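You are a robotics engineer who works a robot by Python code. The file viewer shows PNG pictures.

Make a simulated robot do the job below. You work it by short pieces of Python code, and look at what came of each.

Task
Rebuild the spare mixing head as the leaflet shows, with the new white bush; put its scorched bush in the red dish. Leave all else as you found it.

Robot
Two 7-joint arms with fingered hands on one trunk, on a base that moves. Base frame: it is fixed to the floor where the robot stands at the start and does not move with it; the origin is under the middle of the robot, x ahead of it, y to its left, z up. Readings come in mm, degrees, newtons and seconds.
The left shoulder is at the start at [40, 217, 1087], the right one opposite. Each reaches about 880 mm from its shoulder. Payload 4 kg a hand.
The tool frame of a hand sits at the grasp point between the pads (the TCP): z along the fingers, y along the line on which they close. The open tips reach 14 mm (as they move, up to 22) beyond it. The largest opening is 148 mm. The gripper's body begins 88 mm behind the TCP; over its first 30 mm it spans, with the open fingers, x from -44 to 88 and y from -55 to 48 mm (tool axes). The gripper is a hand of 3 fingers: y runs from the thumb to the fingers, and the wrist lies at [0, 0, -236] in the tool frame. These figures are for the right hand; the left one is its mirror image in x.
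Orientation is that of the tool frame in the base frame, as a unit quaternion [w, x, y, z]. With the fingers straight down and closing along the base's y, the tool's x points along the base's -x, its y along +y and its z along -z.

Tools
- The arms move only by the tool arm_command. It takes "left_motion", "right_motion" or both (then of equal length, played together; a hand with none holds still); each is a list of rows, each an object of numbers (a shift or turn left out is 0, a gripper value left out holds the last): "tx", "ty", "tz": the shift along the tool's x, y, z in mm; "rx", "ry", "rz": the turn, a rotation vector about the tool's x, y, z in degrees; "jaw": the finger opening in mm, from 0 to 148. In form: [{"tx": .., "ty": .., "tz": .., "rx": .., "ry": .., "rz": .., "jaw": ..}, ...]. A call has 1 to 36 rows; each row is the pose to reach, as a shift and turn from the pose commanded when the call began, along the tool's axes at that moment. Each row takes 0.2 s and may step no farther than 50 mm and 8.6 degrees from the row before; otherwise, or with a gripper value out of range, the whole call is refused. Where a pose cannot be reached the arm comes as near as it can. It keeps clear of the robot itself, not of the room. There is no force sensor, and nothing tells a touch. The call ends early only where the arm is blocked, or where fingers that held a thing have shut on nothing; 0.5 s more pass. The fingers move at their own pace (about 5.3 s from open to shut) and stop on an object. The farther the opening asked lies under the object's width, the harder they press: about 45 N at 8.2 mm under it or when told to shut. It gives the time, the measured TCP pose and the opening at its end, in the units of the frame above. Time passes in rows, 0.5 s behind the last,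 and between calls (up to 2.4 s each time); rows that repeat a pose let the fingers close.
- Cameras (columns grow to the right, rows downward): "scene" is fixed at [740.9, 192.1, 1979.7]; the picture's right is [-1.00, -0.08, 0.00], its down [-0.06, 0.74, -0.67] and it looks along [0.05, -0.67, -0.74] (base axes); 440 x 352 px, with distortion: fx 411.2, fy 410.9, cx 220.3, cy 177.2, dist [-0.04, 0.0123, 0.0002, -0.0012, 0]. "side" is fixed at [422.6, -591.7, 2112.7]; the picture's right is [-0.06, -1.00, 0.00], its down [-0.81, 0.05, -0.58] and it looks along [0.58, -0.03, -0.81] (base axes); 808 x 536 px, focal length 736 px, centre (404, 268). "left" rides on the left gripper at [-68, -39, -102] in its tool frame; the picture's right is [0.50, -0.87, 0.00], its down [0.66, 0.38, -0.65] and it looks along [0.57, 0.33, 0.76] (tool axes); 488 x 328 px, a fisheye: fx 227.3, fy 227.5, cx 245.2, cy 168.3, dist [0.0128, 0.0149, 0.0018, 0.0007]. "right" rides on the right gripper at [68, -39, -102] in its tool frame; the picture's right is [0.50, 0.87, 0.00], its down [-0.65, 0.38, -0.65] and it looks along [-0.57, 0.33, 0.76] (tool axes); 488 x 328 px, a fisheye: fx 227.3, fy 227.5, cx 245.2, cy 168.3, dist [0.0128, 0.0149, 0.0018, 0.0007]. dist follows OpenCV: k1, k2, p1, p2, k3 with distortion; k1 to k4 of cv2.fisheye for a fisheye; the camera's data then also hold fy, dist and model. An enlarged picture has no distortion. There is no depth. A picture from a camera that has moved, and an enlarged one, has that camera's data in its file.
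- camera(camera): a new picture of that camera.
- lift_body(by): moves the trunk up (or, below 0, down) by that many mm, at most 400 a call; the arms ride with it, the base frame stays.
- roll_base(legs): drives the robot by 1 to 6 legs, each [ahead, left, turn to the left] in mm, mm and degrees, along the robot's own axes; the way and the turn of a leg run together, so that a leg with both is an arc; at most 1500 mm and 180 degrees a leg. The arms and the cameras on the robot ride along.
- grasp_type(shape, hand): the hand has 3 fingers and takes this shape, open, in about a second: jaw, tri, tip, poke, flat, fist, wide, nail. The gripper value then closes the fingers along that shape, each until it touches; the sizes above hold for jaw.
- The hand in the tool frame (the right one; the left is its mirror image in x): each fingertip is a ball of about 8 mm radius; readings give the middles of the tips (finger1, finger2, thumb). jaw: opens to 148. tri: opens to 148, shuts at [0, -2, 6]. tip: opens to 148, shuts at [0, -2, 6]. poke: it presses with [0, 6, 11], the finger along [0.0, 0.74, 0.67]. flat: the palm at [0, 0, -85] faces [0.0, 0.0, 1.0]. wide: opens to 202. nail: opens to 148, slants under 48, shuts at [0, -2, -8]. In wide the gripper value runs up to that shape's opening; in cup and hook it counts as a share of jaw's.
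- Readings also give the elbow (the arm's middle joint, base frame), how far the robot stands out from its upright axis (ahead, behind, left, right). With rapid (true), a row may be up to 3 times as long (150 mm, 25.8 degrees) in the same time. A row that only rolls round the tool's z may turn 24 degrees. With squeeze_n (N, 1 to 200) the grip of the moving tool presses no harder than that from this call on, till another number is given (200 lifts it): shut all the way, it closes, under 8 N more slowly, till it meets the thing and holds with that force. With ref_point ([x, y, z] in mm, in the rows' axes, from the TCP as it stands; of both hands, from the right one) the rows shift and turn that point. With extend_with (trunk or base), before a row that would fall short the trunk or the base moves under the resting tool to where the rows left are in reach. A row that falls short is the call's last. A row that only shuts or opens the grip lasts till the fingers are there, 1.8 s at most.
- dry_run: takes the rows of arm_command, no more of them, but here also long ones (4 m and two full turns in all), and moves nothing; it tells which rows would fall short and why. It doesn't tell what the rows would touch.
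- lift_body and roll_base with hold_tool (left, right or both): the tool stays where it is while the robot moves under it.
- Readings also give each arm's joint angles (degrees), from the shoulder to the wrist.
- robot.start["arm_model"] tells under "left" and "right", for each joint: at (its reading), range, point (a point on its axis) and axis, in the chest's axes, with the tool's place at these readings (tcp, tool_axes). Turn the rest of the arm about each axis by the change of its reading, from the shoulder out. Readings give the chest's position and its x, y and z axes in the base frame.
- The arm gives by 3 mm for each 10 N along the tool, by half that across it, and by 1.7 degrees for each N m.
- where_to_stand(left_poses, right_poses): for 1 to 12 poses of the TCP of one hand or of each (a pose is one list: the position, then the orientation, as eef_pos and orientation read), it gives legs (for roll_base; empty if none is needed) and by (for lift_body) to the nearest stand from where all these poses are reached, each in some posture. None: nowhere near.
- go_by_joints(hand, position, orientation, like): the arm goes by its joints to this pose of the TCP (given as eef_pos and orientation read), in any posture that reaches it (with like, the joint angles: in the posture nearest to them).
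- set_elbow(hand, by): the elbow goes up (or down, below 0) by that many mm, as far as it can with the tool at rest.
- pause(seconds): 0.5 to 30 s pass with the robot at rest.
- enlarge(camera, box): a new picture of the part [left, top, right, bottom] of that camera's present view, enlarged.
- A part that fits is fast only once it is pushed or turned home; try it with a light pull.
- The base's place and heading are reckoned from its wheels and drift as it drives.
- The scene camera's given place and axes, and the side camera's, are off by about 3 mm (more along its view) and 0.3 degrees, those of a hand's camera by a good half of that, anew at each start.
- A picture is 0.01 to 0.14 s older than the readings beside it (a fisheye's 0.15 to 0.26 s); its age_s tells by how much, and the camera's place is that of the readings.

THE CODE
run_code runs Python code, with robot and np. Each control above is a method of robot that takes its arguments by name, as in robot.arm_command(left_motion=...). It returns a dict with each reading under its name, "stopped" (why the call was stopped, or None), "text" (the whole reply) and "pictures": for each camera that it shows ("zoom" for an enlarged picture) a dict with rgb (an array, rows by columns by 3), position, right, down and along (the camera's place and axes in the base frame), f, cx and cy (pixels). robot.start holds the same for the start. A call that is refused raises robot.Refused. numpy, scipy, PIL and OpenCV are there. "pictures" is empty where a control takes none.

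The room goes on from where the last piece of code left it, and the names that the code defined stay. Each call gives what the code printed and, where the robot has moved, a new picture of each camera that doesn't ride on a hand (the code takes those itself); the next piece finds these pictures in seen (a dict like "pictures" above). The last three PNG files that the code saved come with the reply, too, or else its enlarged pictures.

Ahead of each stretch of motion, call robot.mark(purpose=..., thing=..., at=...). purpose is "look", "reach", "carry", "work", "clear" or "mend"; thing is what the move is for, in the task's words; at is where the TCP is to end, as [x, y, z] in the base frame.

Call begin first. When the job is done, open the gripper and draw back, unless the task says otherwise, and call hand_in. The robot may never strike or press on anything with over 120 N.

Request:
begin()

```text
The code runs in /workdir/runs/start0.
t: 0.0
left_eef_pos: [449.5, 45.9, 1085.3]
left_orientation: [-0.001, -0.001, 1.0, 0.0]
left_grip_width: 147.8
left_shape: jaw
left_fingertips: [[-70.9, 40.5, 5.4], [71.3, 41.2, 5.2], [0.4, -81.6, 6.2]]
left_joint angles: [121.9, 18.3, -92.6, 90.5, -100.4, 119.7, -57.1]
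left_elbow: [344.5, 301.4, 1276.8]
right_eef_pos: [379.8, -358.0, 1080.4]
right_orientation: [0.0, 0.001, 1.0, 0.0]
right_grip_width: 147.7
right_shape: jaw
right_fingertips: [[70.9, 40.6, 6.6], [-71.0, 40.8, 6.4], [-0.2, -81.5, 5.9]]
right_joint angles: [-8.8, 141.4, 12.3, 108.4, -67.3, 89.1, 85.3]
right_elbow: [109.7, -437.5, 1370.2]
trunk travel left (down, up): [-257.0, 248.0]
robot x, y, heading: [1.6, 1.0, 0.1]
stands out: [545.0, 276.0, 363.0, 518.0]
chest position: [4.2, -2.0, 1086.7]
chest axes: [[1.0, 0.0, -0.0038], [0.0, 1.0, 0.0011], [0.0038, -0.0011, 1.0]]
at 0 s; pictures: scene, side
```

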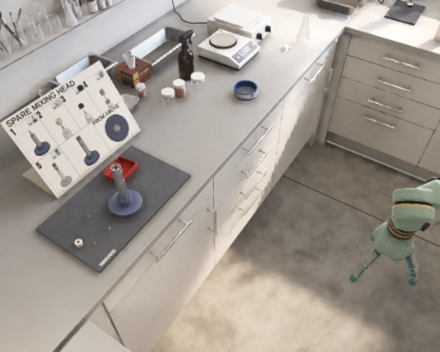

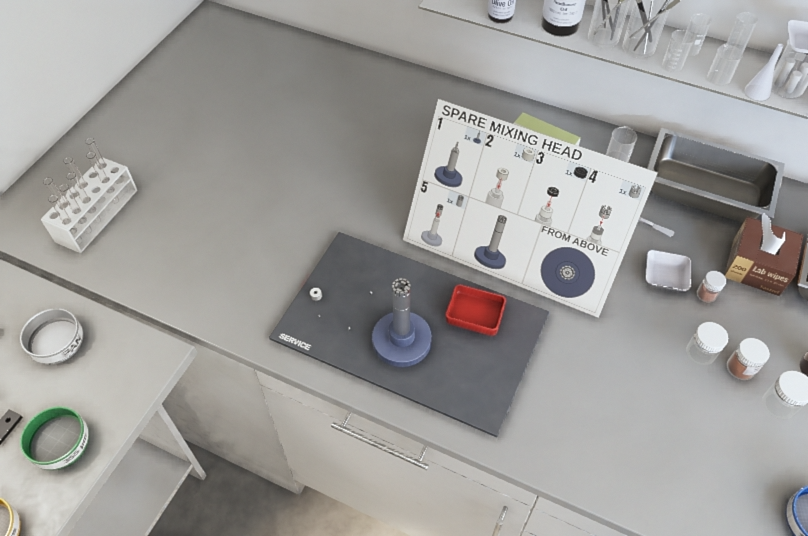

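```python
from PIL import Image
import cv2
def sv(p,name,scale=1):
    im=Image.fromarray(p['rgb'] if isinstance(p,dict) else p)
    if scale!=1: im=im.resize((int(im.width*scale),int(im.height*scale)),Image.LANCZOS)
    im.save(name)
r=robot.enlarge(camera='side',box=[395,90,665,325]); print(r['text']); z=r['pictures']['zoom']; print(z['rgb'].shape,{k:v for k,v in z.items() if k!='rgb'}); sv(z,'a.png')
r=robot.enlarge(camera='side',box=[350,265,460,375]); z=r['pictures']['zoom']; sv(z,'b.png')
r=robot.enlarge(camera='scene',box=[60,140,170,260]); z=r['pictures']['zoom']; sv(z,'c.png')
print(robot.start.keys())
```

```text
2.28 times; it has an f, cx and cy of its own
(536, 808, 3) {'position': array([ 422.6, -591.7, 2112.7]), 'right': array([-0.0573, -0.9984,  0.    ]), 'down': array([-0.8131,  0.0466, -0.5802]), 'along': array([ 0.5792, -0.0332, -0.8145]), 'f': 1679.4, 'cx': 116.6, 'cy': 406.0, 'age_s': 0.116}
dict_keys(['stopped', 'text', 't', 'left_eef_pos', 'left_orientation', 'left_grip_width', 'left_shape', 'left_fingertips', 'left_joint angles', 'left_elbow', 'right_eef_pos', 'right_orientation', 'right_grip_width', 'right_shape', 'right_fingertips', 'right_joint angles', 'right_elbow', 'trunk travel left (down, up)', 'robot x, y, heading', 'stands out', 'chest position', 'chest axes', 'pictures', 'arm_model'])
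at 0 s; pictures: a.png, b.png, c.png
```

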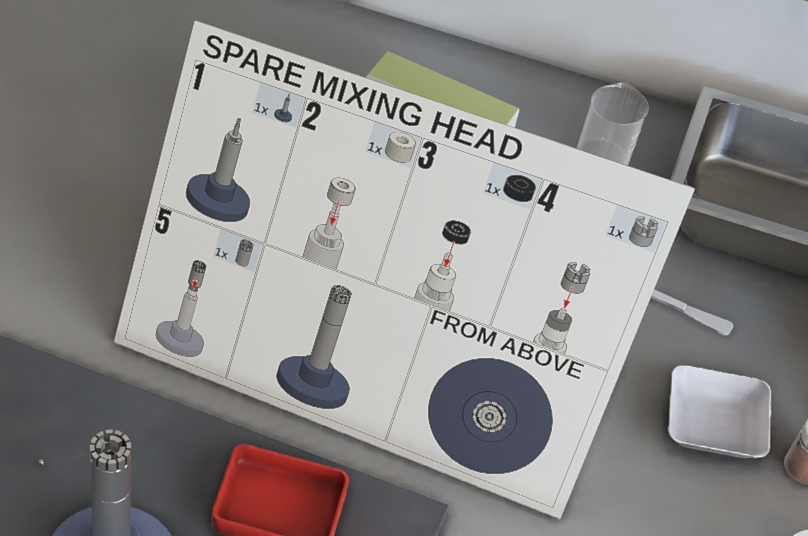

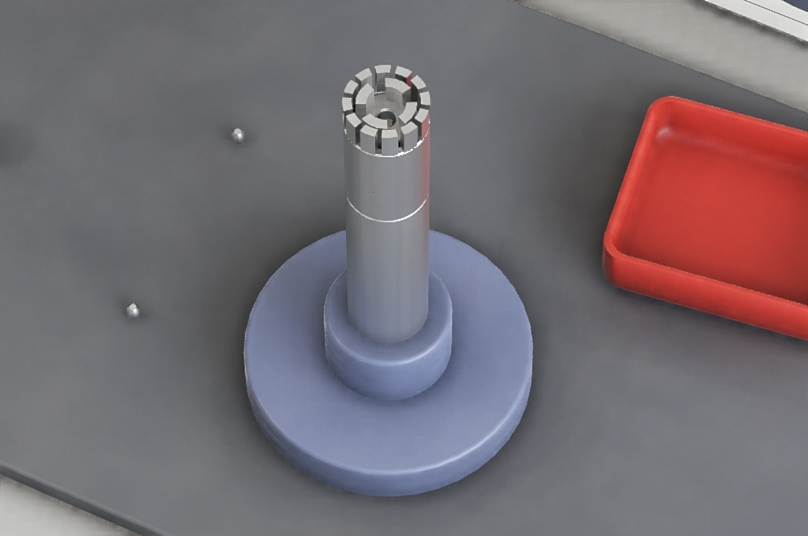

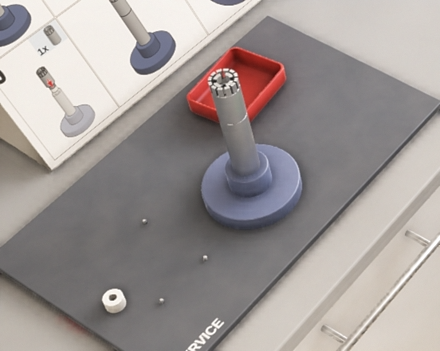

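```python
def Z(cam,box,name=None,scale=1):
    z=robot.enlarge(camera=cam,box=box)['pictures']['zoom']
    if name: sv(z,name,scale)
    return z
Z('side',[420,110,540,200],'a.png',1.5)
Z('side',[470,135,590,225],'b.png',1.5)
Z('side',[535,160,655,250],'c.png',1.5)
```

```text
at 0 s; pictures: a.png, b.png, c.png
```

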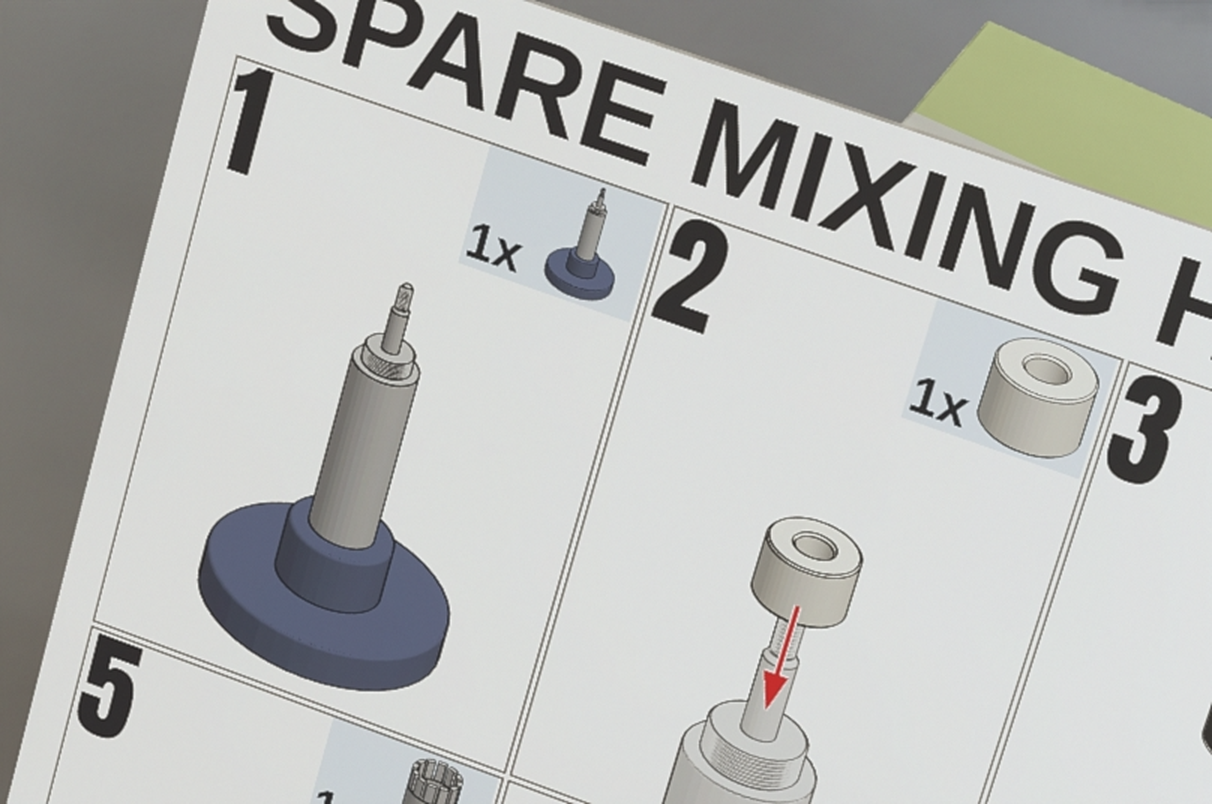

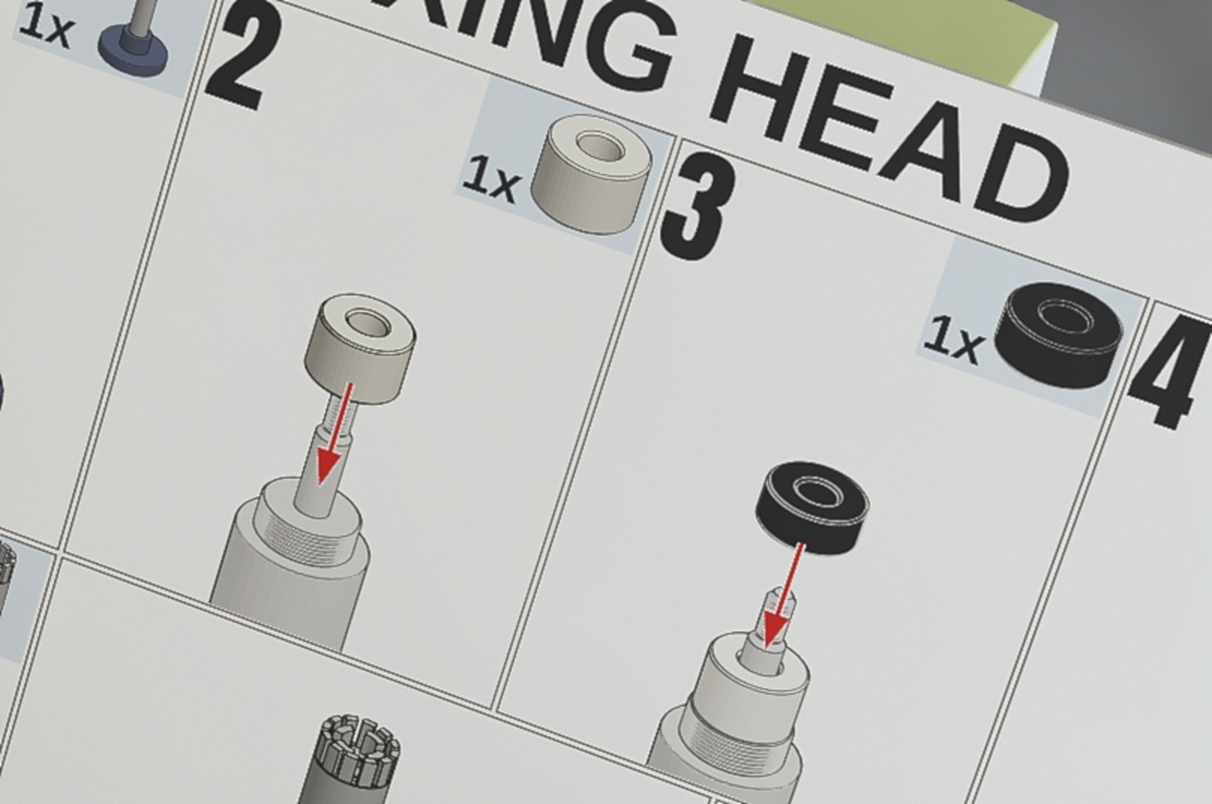

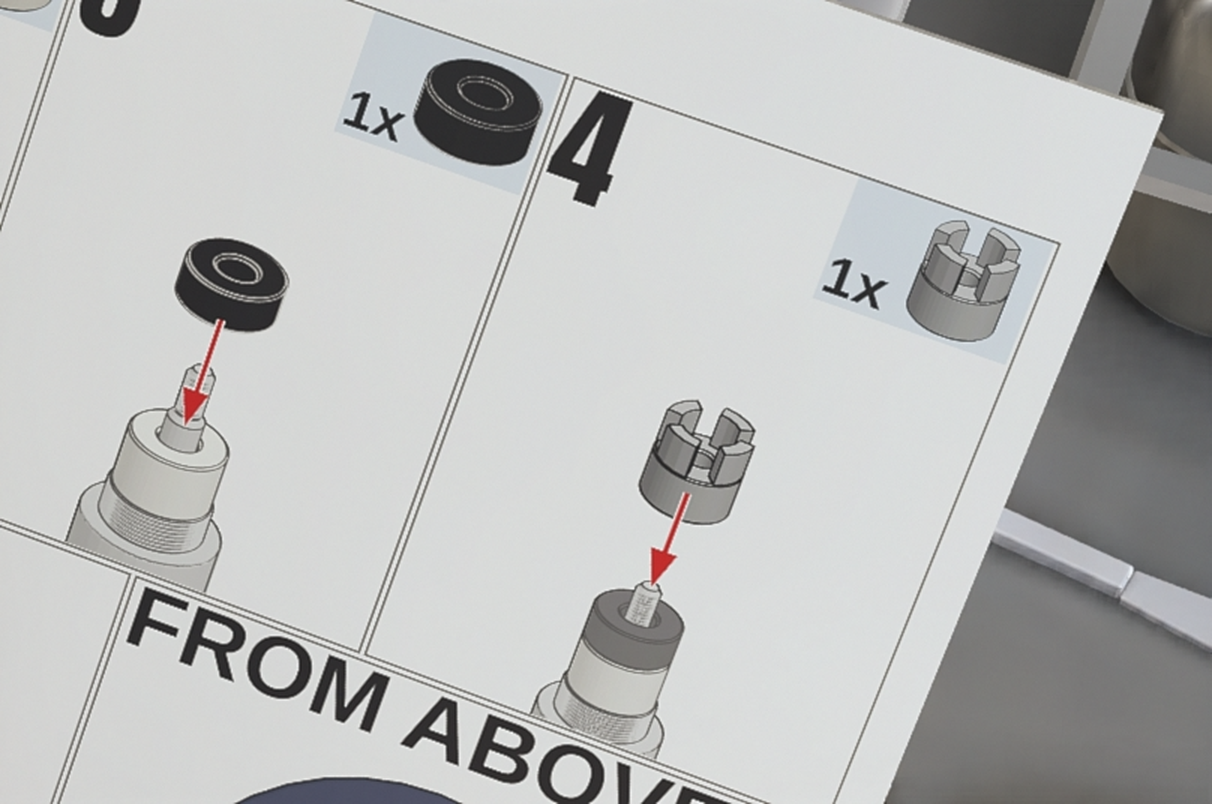

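```python
Z('side',[405,180,525,275],'a.png',1.5)
Z('side',[510,215,630,305],'b.png',1.5)
Z('side',[280,265,400,355],'c.png',1.5)
```

```text
at 0 s; pictures: a.png, b.png, c.png
```

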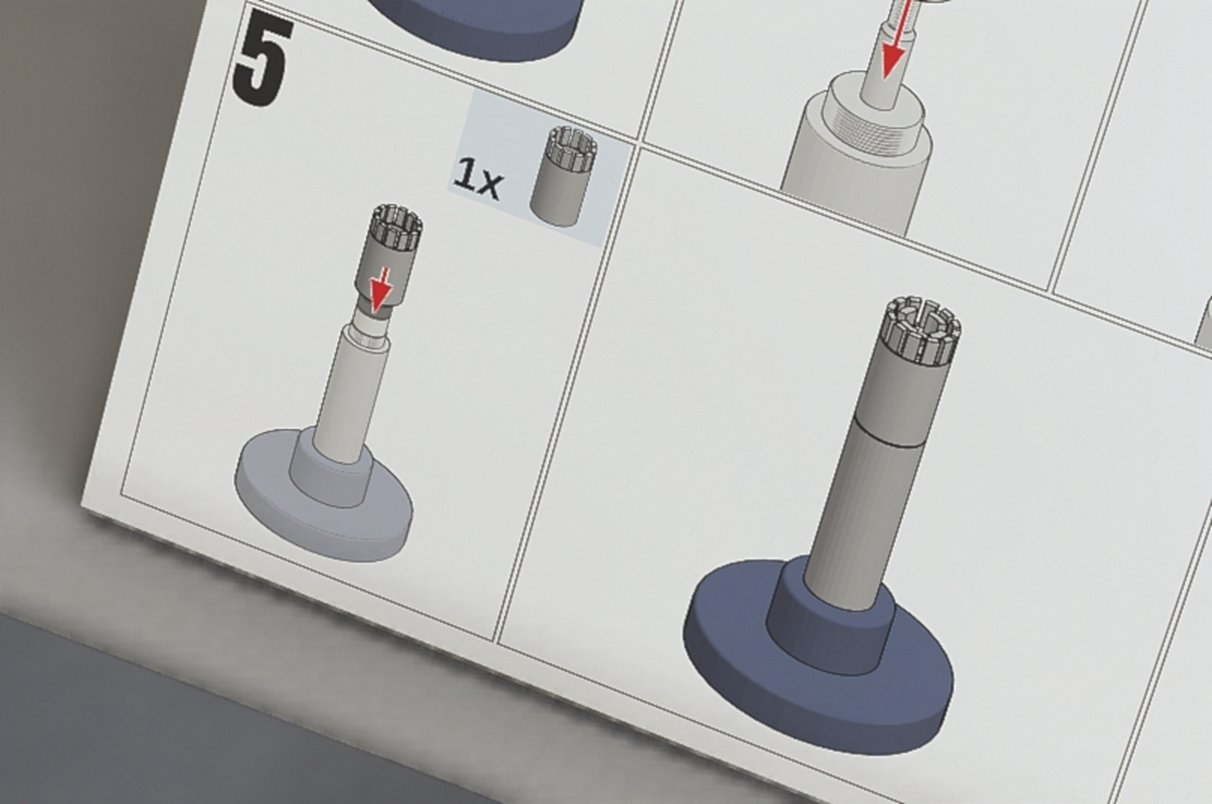

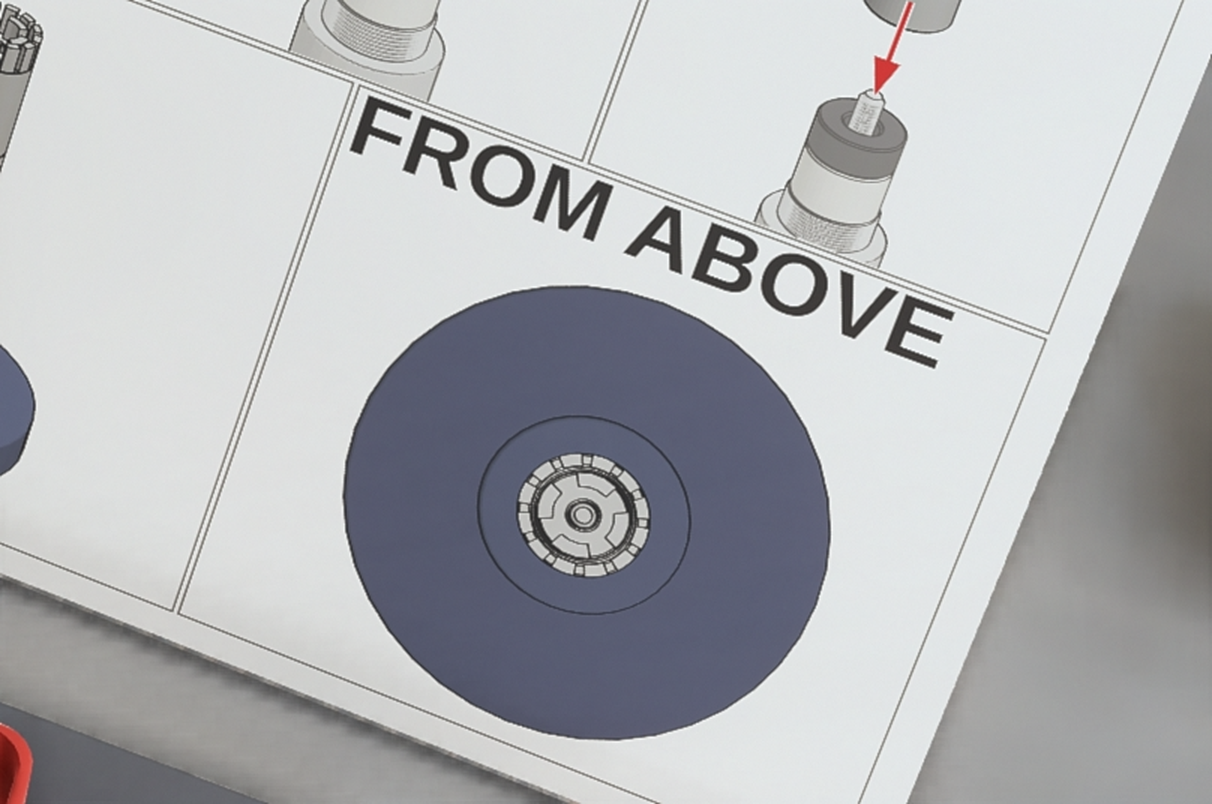

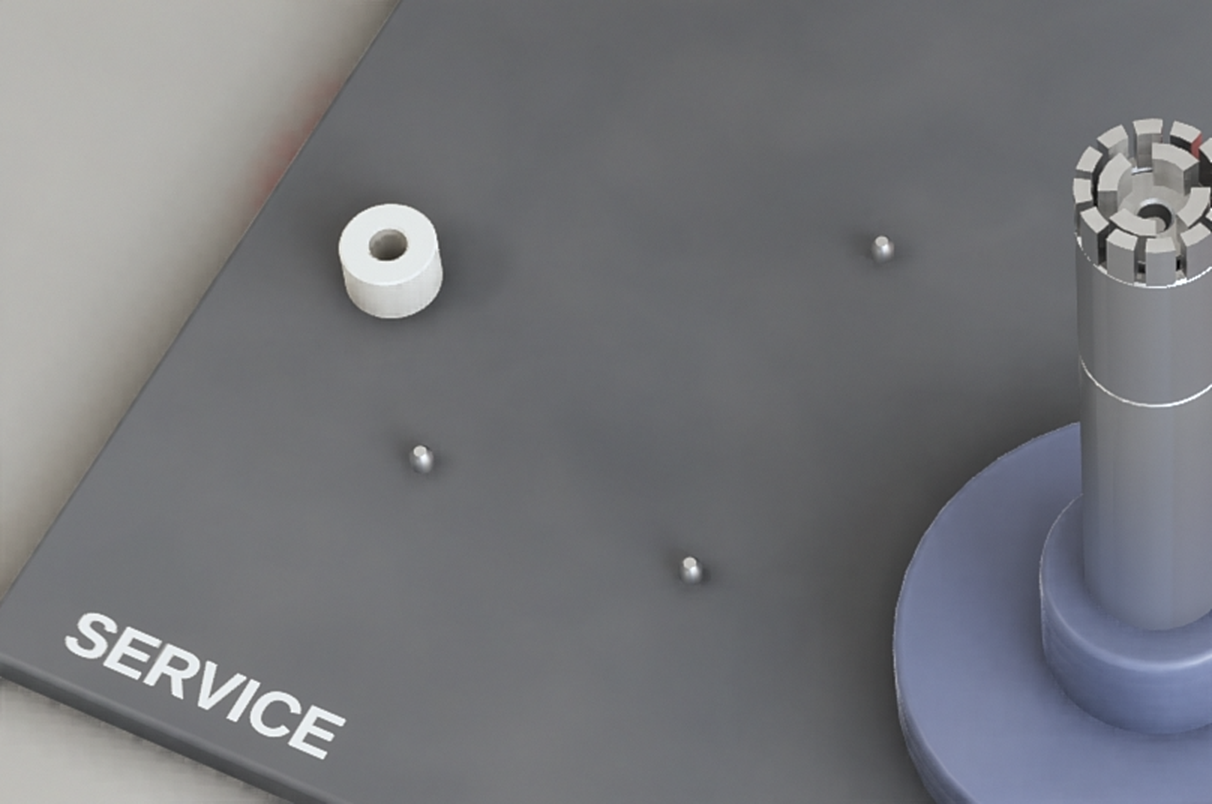

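```python
def ray(p,u,v):
    x=(u-p['cx'])/p['f']; y=(v-p['cy'])/p.get('fy',p['f'])
    if p.get('dist') is not None:
        K=np.array([[p['f'],0,p['cx']],[0,p.get('fy',p['f']),p['cy']],[0,0,1.]])
        pt=np.array([[[u,v]]],float)
        if len(p['dist'])==4: x,y=cv2.fisheye.undistortPoints(pt,K,np.array(p['dist'],float))[0,0]
        else: x,y=cv2.undistortPoints(pt,K,np.array(p['dist'],float))[0,0]
    d=x*np.array(p['right'])+y*np.array(p['down'])+np.array(p['along'])
    return np.array(p['position'],float),d/np.linalg.norm(d)
def tri(*rs):
    A=np.zeros((3,3));b=np.zeros(3)
    for o,d in rs:
        M=np.eye(3)-np.outer(d,d);A+=M;b+=M@o
    X=np.linalg.solve(A,b)
    return X,[float(np.linalg.norm(np.cross(X-o,d))) for o,d in rs]
def onz(p,u,v,z):
    o,d=ray(p,u,v); return o+d*(z-o[2])/d[2]
def proj(p,X):
    X=np.atleast_2d(X)-np.array(p['position'])
    c=np.stack([X@np.array(p['right']),X@np.array(p['down']),X@np.array(p['along'])],1)
    K=np.array([[p['f'],0,p['cx']],[0,p.get('fy',p['f']),p['cy']],[0,0,1.]])
    if p.get('dist') is not None:
        if len(p['dist'])==4: return cv2.fisheye.projectPoints(c[None].astype(float),np.zeros(3),np.zeros(3),K,np.array(p['dist'],float))[0][0]
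        return cv2.projectPoints(c.astype(float),np.zeros(3),np.zeros(3),K,np.array(p['dist'],float))[0][:,0]
    return np.stack([p['cx']+p['f']*c[:,0]/c[:,2],p['cy']+p['f']*c[:,1]/c[:,2]],1)
s1=Z('side',[335,272,469,372],'a.png',2)
c1=Z('scene',[88,158,161,218],'b.png',3)
c2=Z('scene',[62,200,135,258],'c.png',3)
for p in (s1,c1,c2): print(p['rgb'].shape,p['f'],p['cx'],p['cy'])
print(robot.start['arm_model'])
```

```text
(536, 808, 3) 3946.7 414.7 -21.4
(351, 440, 3) 2395.0 779.1 112.1
(351, 440, 3) 2451.9 949.1 -135.4
{'left': {'at': [121.93, 18.25, -92.56, 90.53, -100.37, 119.72, -57.14], 'range': [[-66.0, 170.0], [-23.0, 147.0], [-147.0, 147.0], [2.0, 144.0], [-164.0, 164.0], [-164.0, 164.0], [-172.0, 172.0]], 'point': [[35.9, 147.7, 0.8], [35.9, 217.8, 0.7], [124.0, 252.2, 56.0], [338.3, 303.9, 189.0], [387.5, 228.5, 215.4], [440.6, 48.8, 239.0], [441.0, 48.7, 184.0]], 'axis': [[0.0, -1.0, 0.0011], [-0.5321, 0.001, 0.8467], [-0.8041, -0.3138, -0.505], [0.5197, 0.0414, -0.8533], [-0.2812, 0.9515, -0.1251], [0.4655, 0.7292, 0.5016], [-0.006, 0.0019, 1.0]], 'slides': [False, False, False, False, False, False, False], 'tcp': [442.0, 48.3, 3.3], 'tool_axes': [[-1.0, -0.0018, -0.006], [-0.0018, 1.0, -0.0019], [0.006, -0.0019, -1.0]]}, 'right': {'at': [-8.75, 141.42, 12.32, 108.37, -67.29, 89.06, 85.35], 'range': [[-66.0, 170.0], [-23.0, 147.0], [-147.0, 147.0], [2.0, 144.0], [-164.0, 164.0], [-164.0, 164.0], [-172.0, 172.0]], 'point': [[35.9, -145.2, 1.1], [35.9, -215.3, 1.2], [48.6, -283.5, 86.0], [107.9, -437.7, 283.4], [200.5, -422.4, 282.5], [370.3, -355.4, 234.0], [370.7, -355.4, 179.0]], 'axis': [[0.0, -1.0, 0.0011], [-0.9889, 0.0002, 0.1484], [0.116, -0.6227, 0.7738], [-0.1206, 0.7645, 0.6333], [0.8991, 0.3545, -0.2568], [0.0733, 0.863, -0.4999], [0.0064, -0.0002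, -1.0]], 'slides': [False, False, False, False, False, False, False], 'tcp': [371.8, -355.5, -1.6], 'tool_axes': [[-1.0, -0.0002, -0.0064], [-0.0002, 1.0, -0.0002], [0.0064, -0.0002, -1.0]]}}
at 0 s; pictures: a.png, b.png, c.png
```

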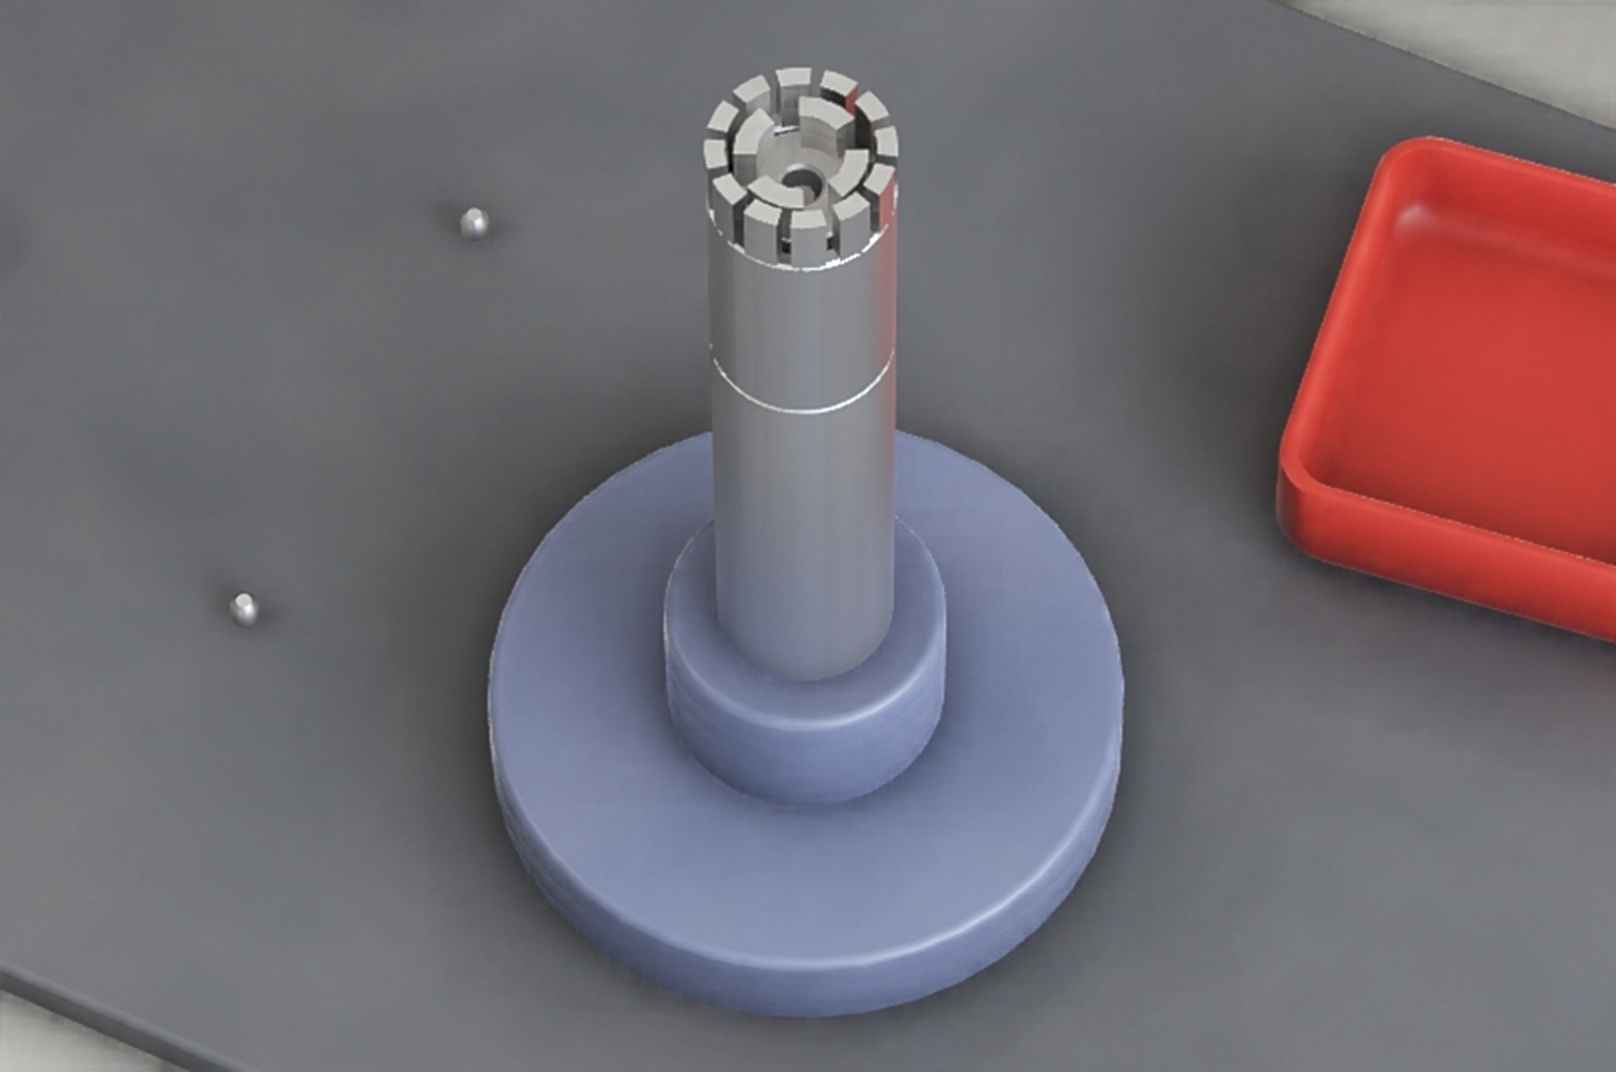

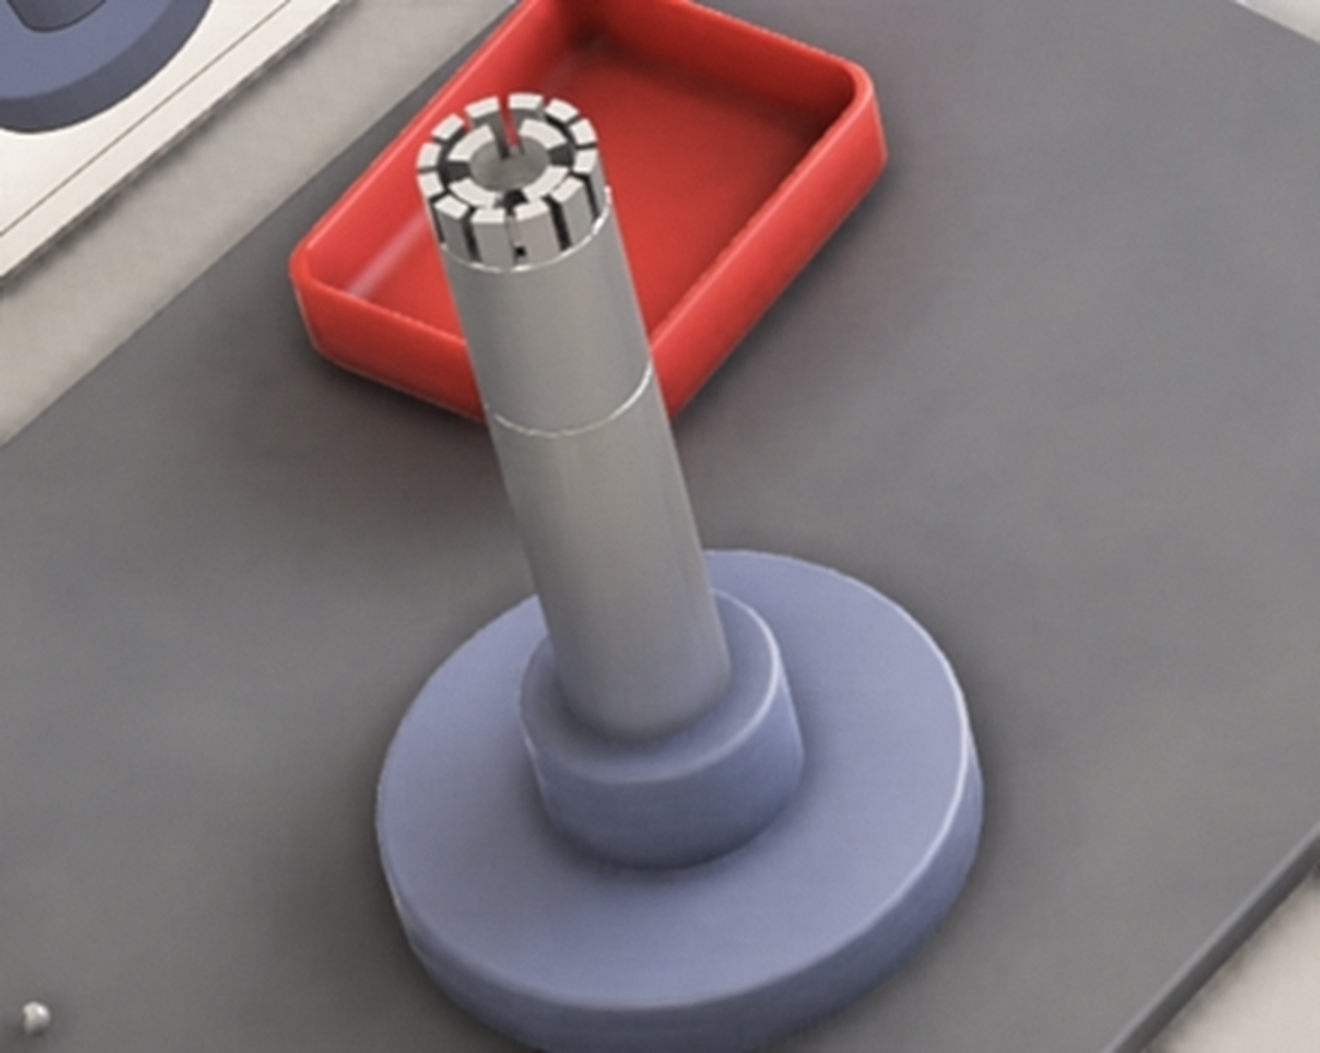

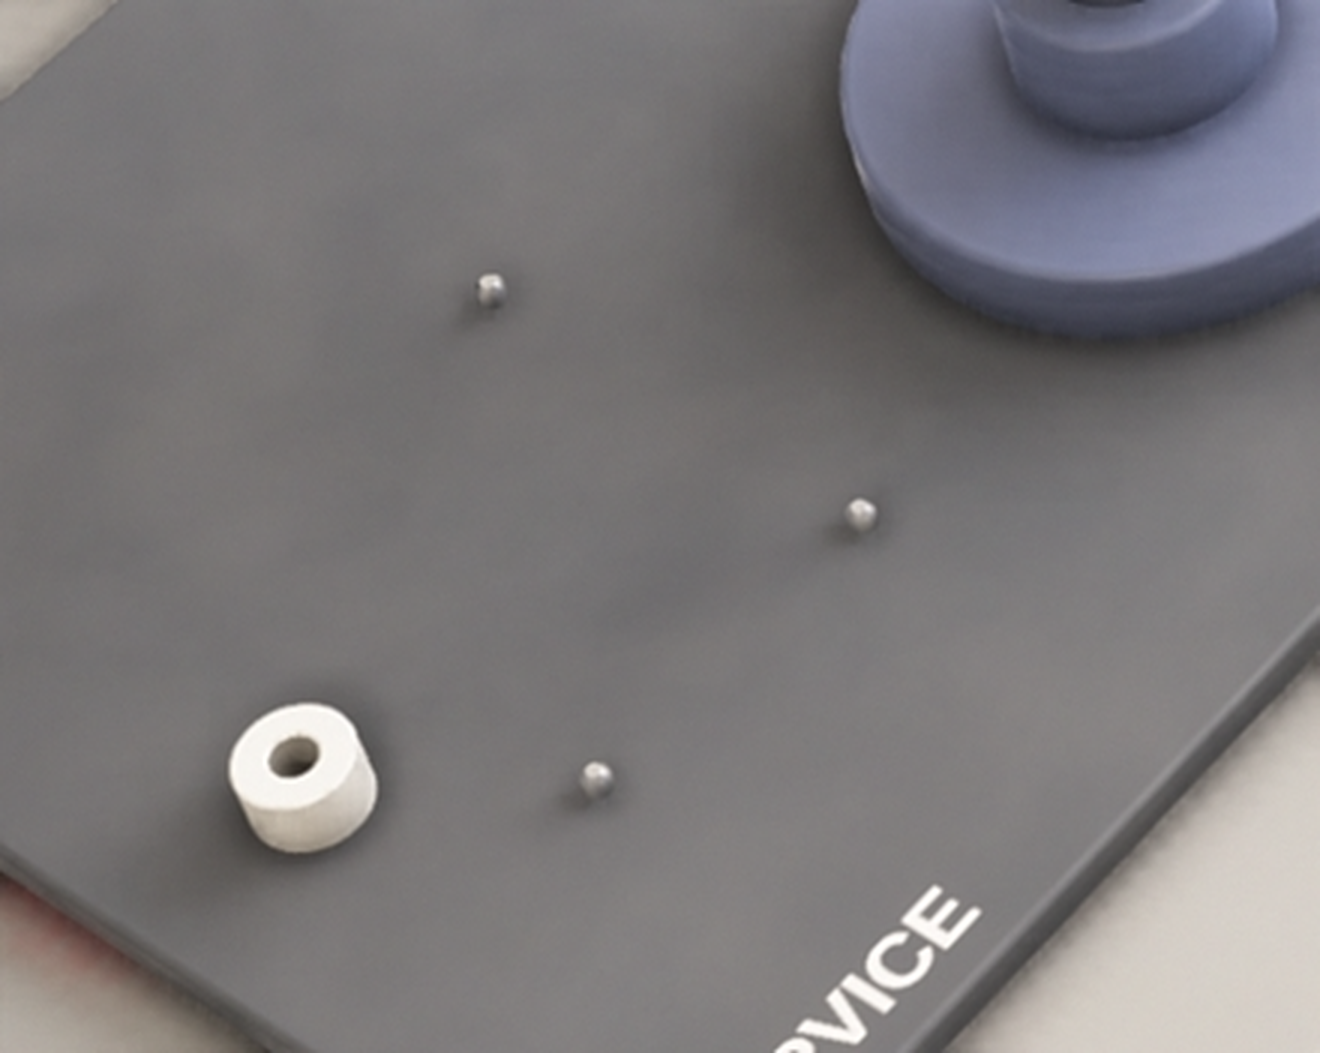

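```python
s2=Z('side',[266,268,400,357],'a.png',2)
np.set_printoptions(precision=2,suppress=True,linewidth=150)
print('top',tri(ray(s1,801/2,147/2),ray(c1,508/3,158/3)))
print('pinA',tri(ray(s1,474/2,214/2),ray(c2,489/3,280/3)))
print('pinB',tri(ray(s1,244/2,600/2),ray(c2,860/3,506/3)))
S0=robot.start['pictures']['side'];C0=robot.start['pictures']['scene']
print({k:v for k,v in C0.items() if k!='rgb'})
for n,a,b in [('matFL',(270,338),(99,271)),('matBL',(339,232),(37,229)),('matFR',(497,434),(191,175))]:
    print(n,tri(ray(S0,*a),ray(C0,*b)))
sv(S0,'b.png',2);sv(C0,'c.png',3)
```

```text
top (array([1119.52, -627.63, 1085.85]), [2.5453765346735495, 2.545376534673084])
pinA (array([1230.  , -573.01,  905.25]), [2.4026383076590743, 2.402638307659014])
pinB (array([1149.98, -529.68,  905.25]), [2.348102631571403, 2.3481026315713653])
{'position': array([ 740.9,  192.1, 1979.7]), 'right': array([-1.  , -0.08,  0.  ]), 'down': array([-0.06,  0.74, -0.67]), 'along': array([ 0.05, -0.67, -0.74]), 'f': 411.2, 'cx': 220.3, 'cy': 177.2, 'fy': 410.9, 'dist': array([-0.04,  0.01,  0.  , -0.  ,  0.  ]), 'model': 'radial', 'age_s': 0.113}
matFL (array([1141.57, -379.09,  899.71]), [3.912165220735567, 3.912165220735933])
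matBL (array([1384.71, -510.57,  900.96]), [0.20303846422490002, 0.2030384642248501])
matFR (array([ 923.06, -783.23,  899.07]), [1.4400885542673572, 1.440088554267287])
at 0 s; pictures: a.png, b.png, c.png
```

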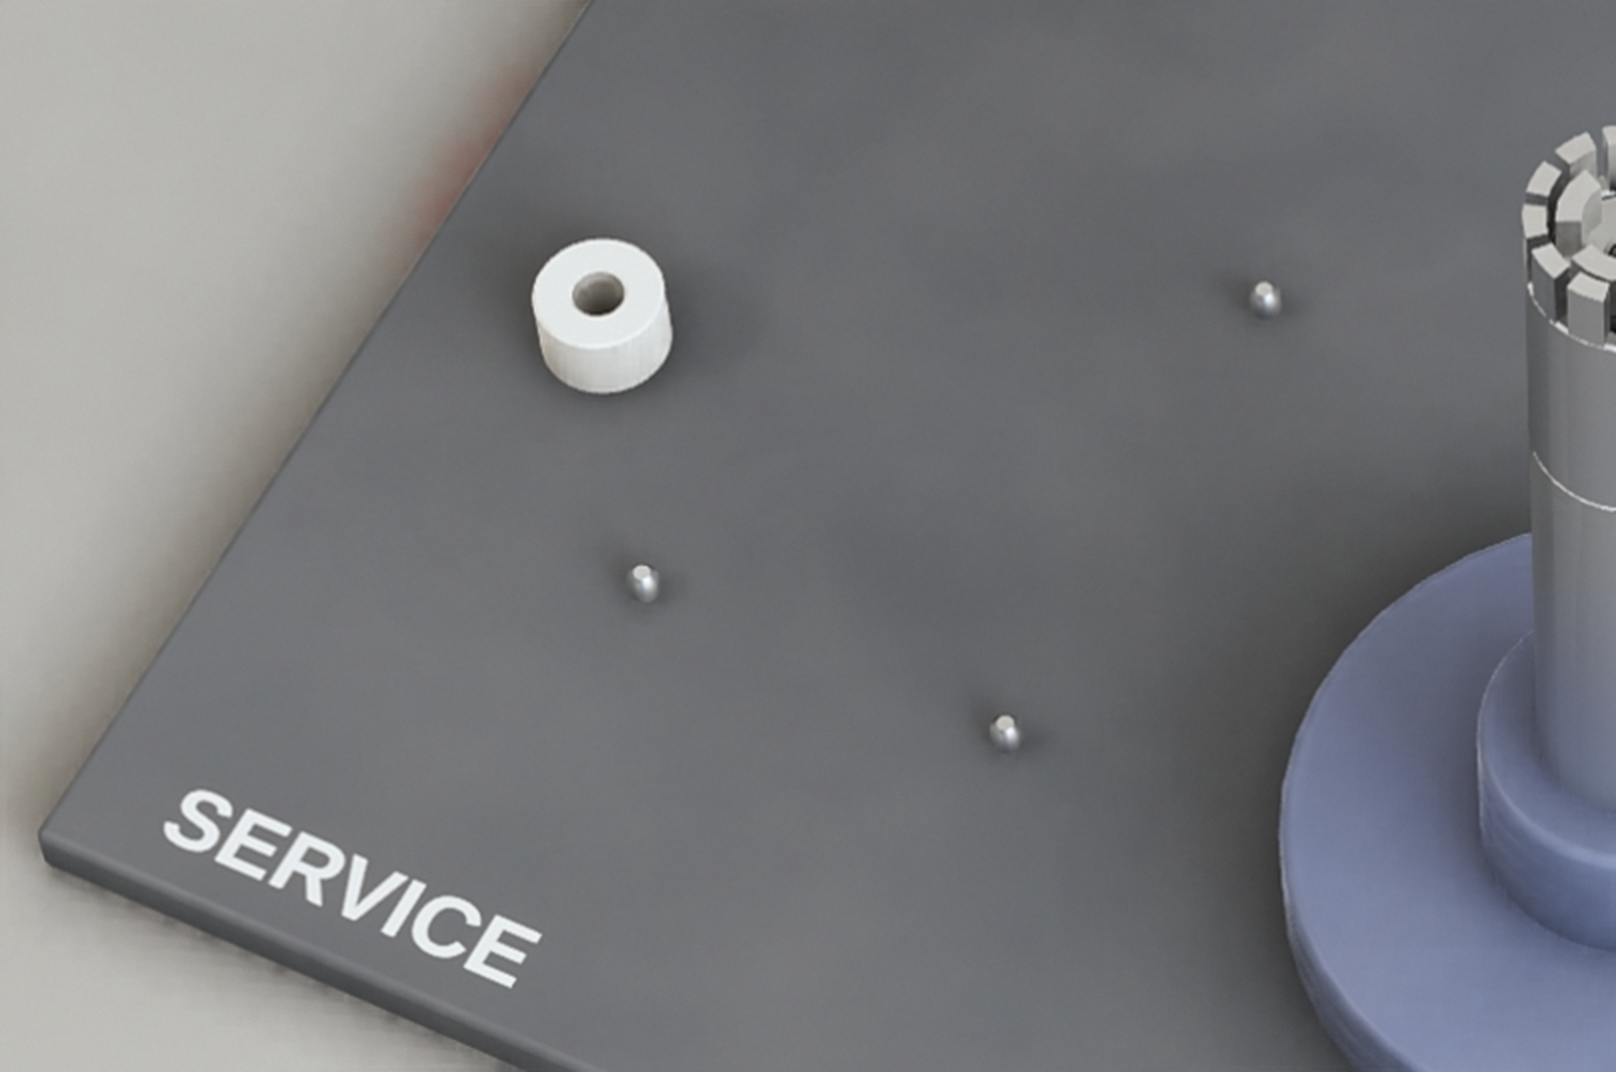

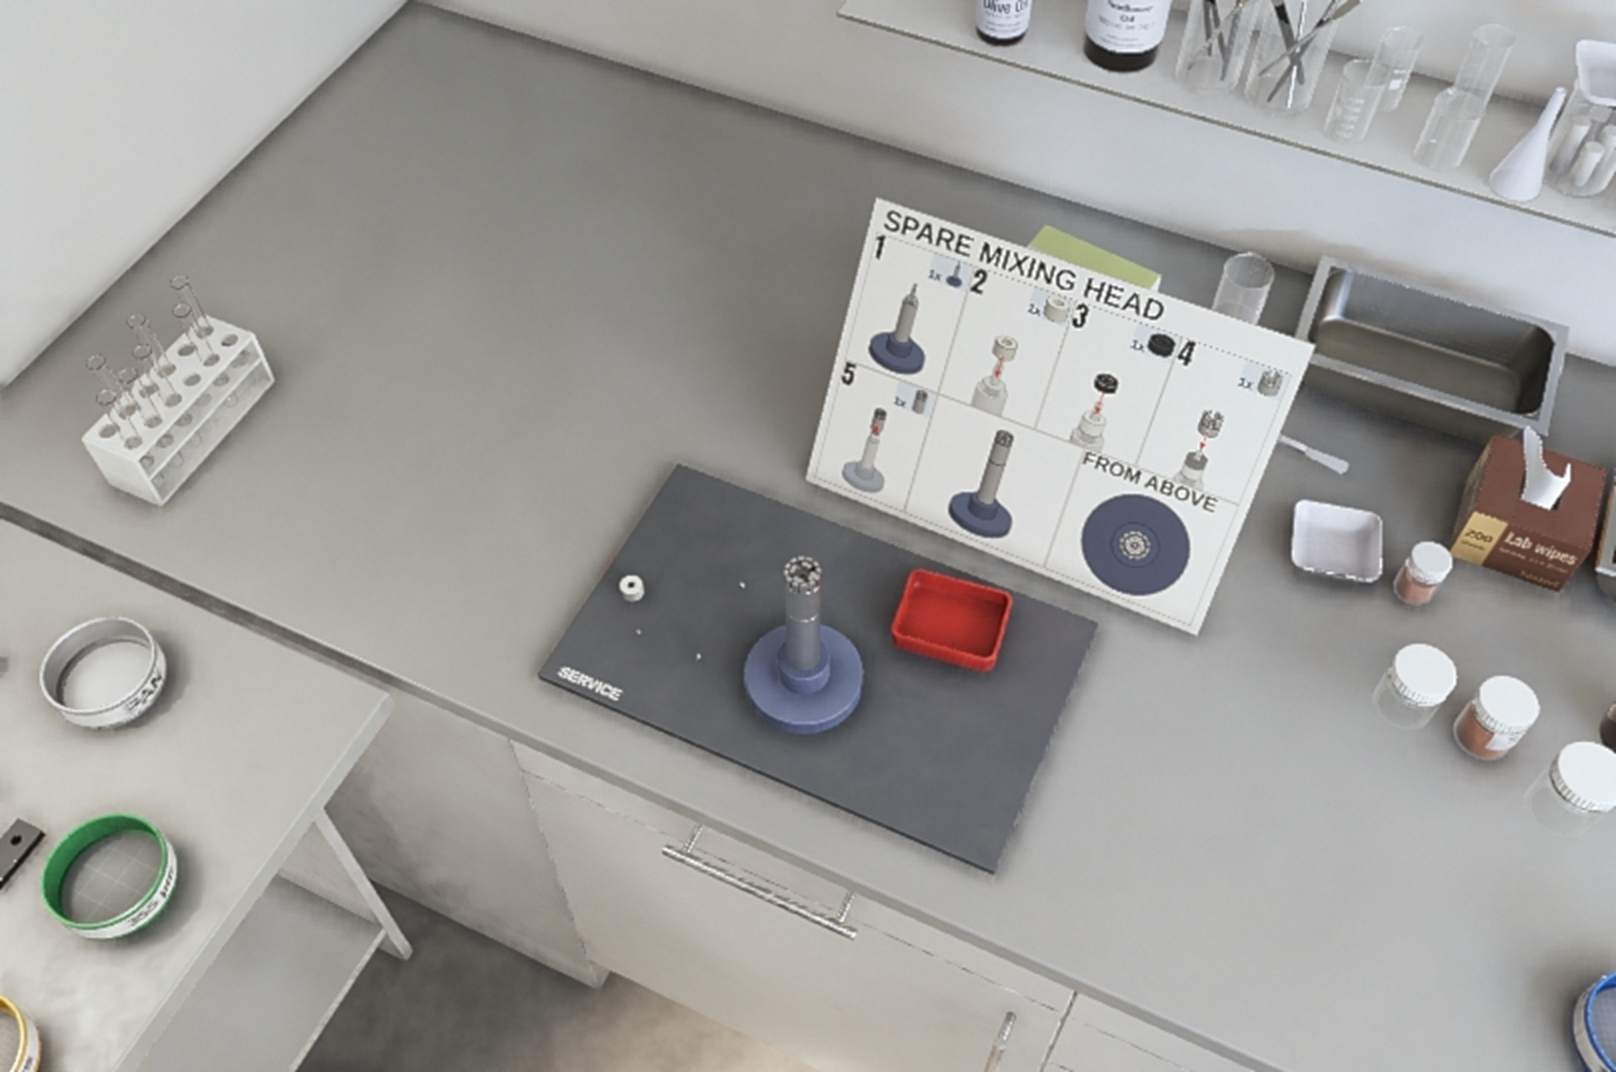

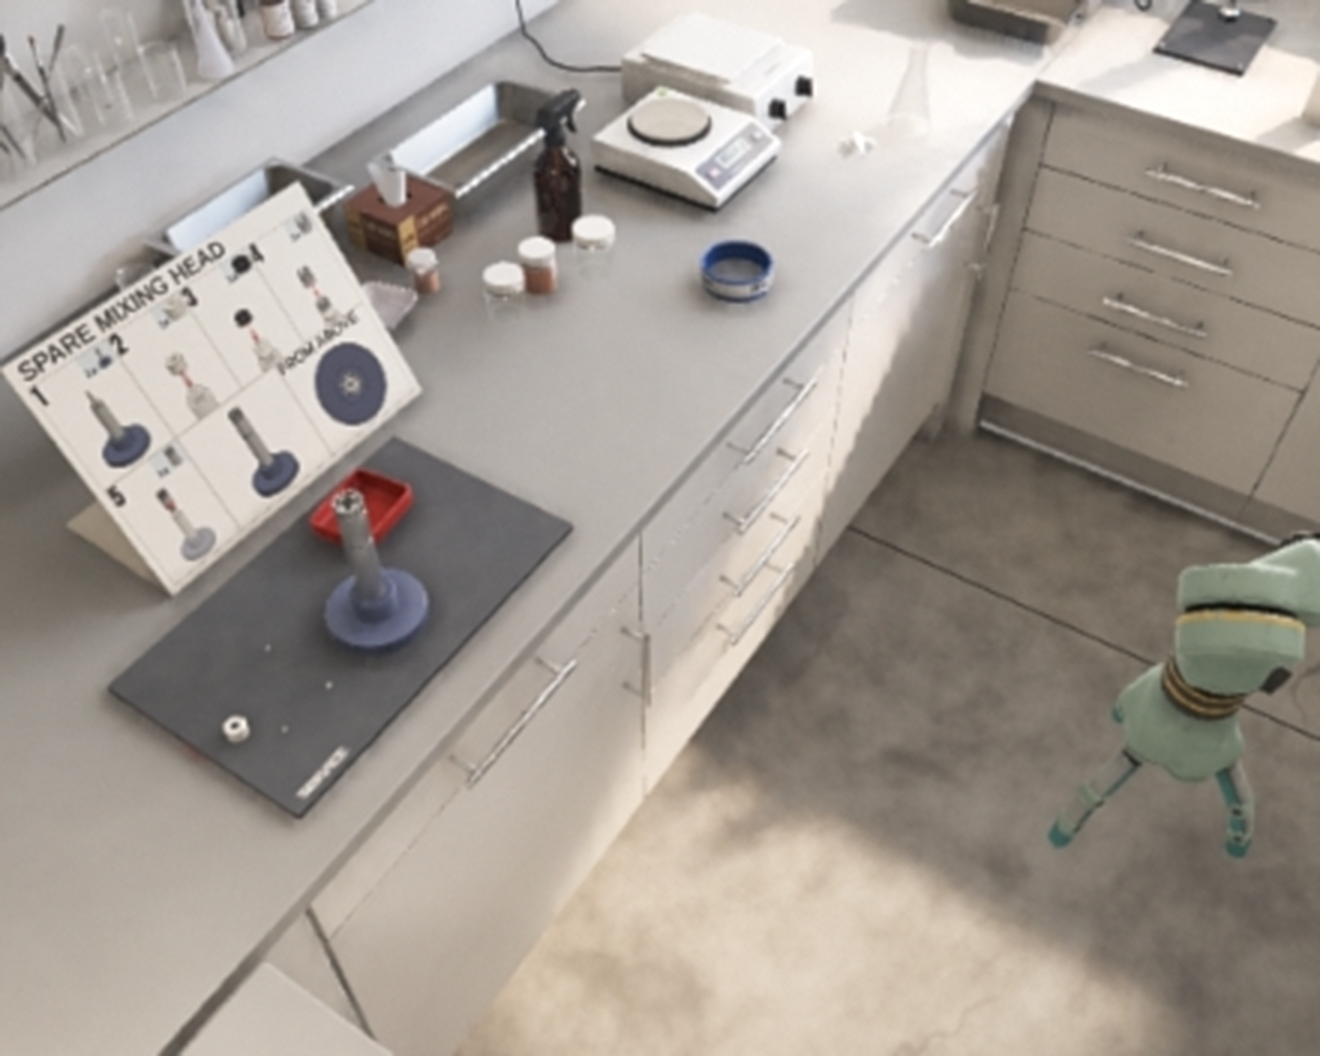

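```python
print('pinC',tri(ray(s2,642/2,572/2),ray(c2,594/3,769/3)))
print('bush',tri(ray(s2,599/2,293.5/2),ray(c2,294/3,756/3)))
for n,a in [('ctr edge',(0,502)),('ctr edge',(510,722)),('ctr edge',(1280,1068))]:
    print(n,onz(S0,a[0]/2,a[1]/2,894))
print('table corner',tri(ray(S0,390/2,694/2),ray(C0,266/3,964/3)))
print('handle',tri(ray(S0,664/2,850/2),ray(C0,470/3,781/3)),tri(ray(S0,855/2,935/2),ray(C0,576/3,662/3)))
print('leaf TL',tri(ray(S0,877/2,199/2),ray(C0,2/3,368/3)),'TR',tri(ray(S0,1314/2,346/2),ray(C0,299/3,184/3)))
print('leaf BL',tri(ray(S0,806/2,479/2),ray(C0,173/3,594/3)),'BR',tri(ray(S0,1198/2,634/2),ray(C0,423/3,389/3)))
zt=tri(ray(S0,390/2,694/2),ray(C0,266/3,964/3))[0][2]
for a in [(110,1070),(0,520)]: print('table',onz(S0,a[0]/2,a[1]/2,zt))
for a in [(914,570),(1014,590),(995,660),(891,630)]: print('dish',onz(S0,a[0]/2,a[1]/2,925))
def circ(c,r,n=72,axis=None):
    t=np.linspace(0,2*np.pi,n+1)
    return np.array(c)+r*np.stack([np.cos(t),np.sin(t),0*t],1)
def over(p,curves,name,scale=2,col=(0,255,0)):
    im=cv2.resize(np.ascontiguousarray(p['rgb']),None,fx=scale,fy=scale,interpolation=cv2.INTER_CUBIC)
    for cv in curves:
        uv=proj(p,cv)*scale
        for q in uv:
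            if abs(q[0])<1e4 and abs(q[1])<1e4: cv2.circle(im,(int(round((q[0]-.5)*16)),int(round((q[1]-.5)*16))),16,col,-1,cv2.LINE_AA,4)
    Image.fromarray(im).save(name)
T=onz(s1,801/2,147/2,1085.85);print(T)
def C(z,r,T=T): return circ([T[0],T[1],z],r)
over(s1,[C(1085.85,15.3),C(1075,15.3),C(1033,15.3),C(945,15.3),C(945,24),C(917,24),C(917,55),C(900,55)],'a.png')
B=onz(s2,599/2,293.5/2,914);print(B)
over(s2,[C(914,12,B),C(914,4.7,B),C(900,12,B)],'b.png')
```

```text
pinC (array([1181.15, -472.05,  905.41]), [2.3748462235975505, 2.374846223597354])
bush (array([1229.58, -465.37,  913.66]), [2.372718111150988, 2.37271811115081])
ctr edge [1380.11  189.53  894.  ]
ctr edge [1092.63 -351.85  894.  ]
ctr edge [ 740.44 -991.99  894.  ]
table corner (array([1136.12, -234.28,  884.11]), [1.211641673613684, 1.2116416736132551])
handle (array([1002.5 , -488.25,  797.55]), [3.0376416833782134, 3.037641683378687]) (array([ 909.99, -663.49,  789.8 ]), [1.2596722094942285, 1.2596722094939883])
leaf TL (array([1493.79, -719.14, 1157.94]), [2.1332919157520234, 2.1332919157520034]) TR (array([ 1287.01, -1088.75,  1152.19]), [1.1973352830259714, 1.1973352830259405])
leaf BL (array([1363.6 , -643.85,  895.4 ]), [1.8874569435067525, 1.8874569435069823]) BR (array([ 1152.75, -1012.93,   895.02]), [2.062765659689603, 2.0627656596894015])
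table [796.02 -43.95 884.11]
table [1364.3   189.82  884.11]
dish [1220.67 -740.88  925.  ]
dish [1191.92 -834.93  925.  ]
dish [1115.19 -806.39  925.  ]
dish [1153.56 -712.35  925.  ]
[1116.53 -627.01 1085.85]
[1226.58 -464.97  914.  ]
at 0 s; pictures: a.png, b.png
```

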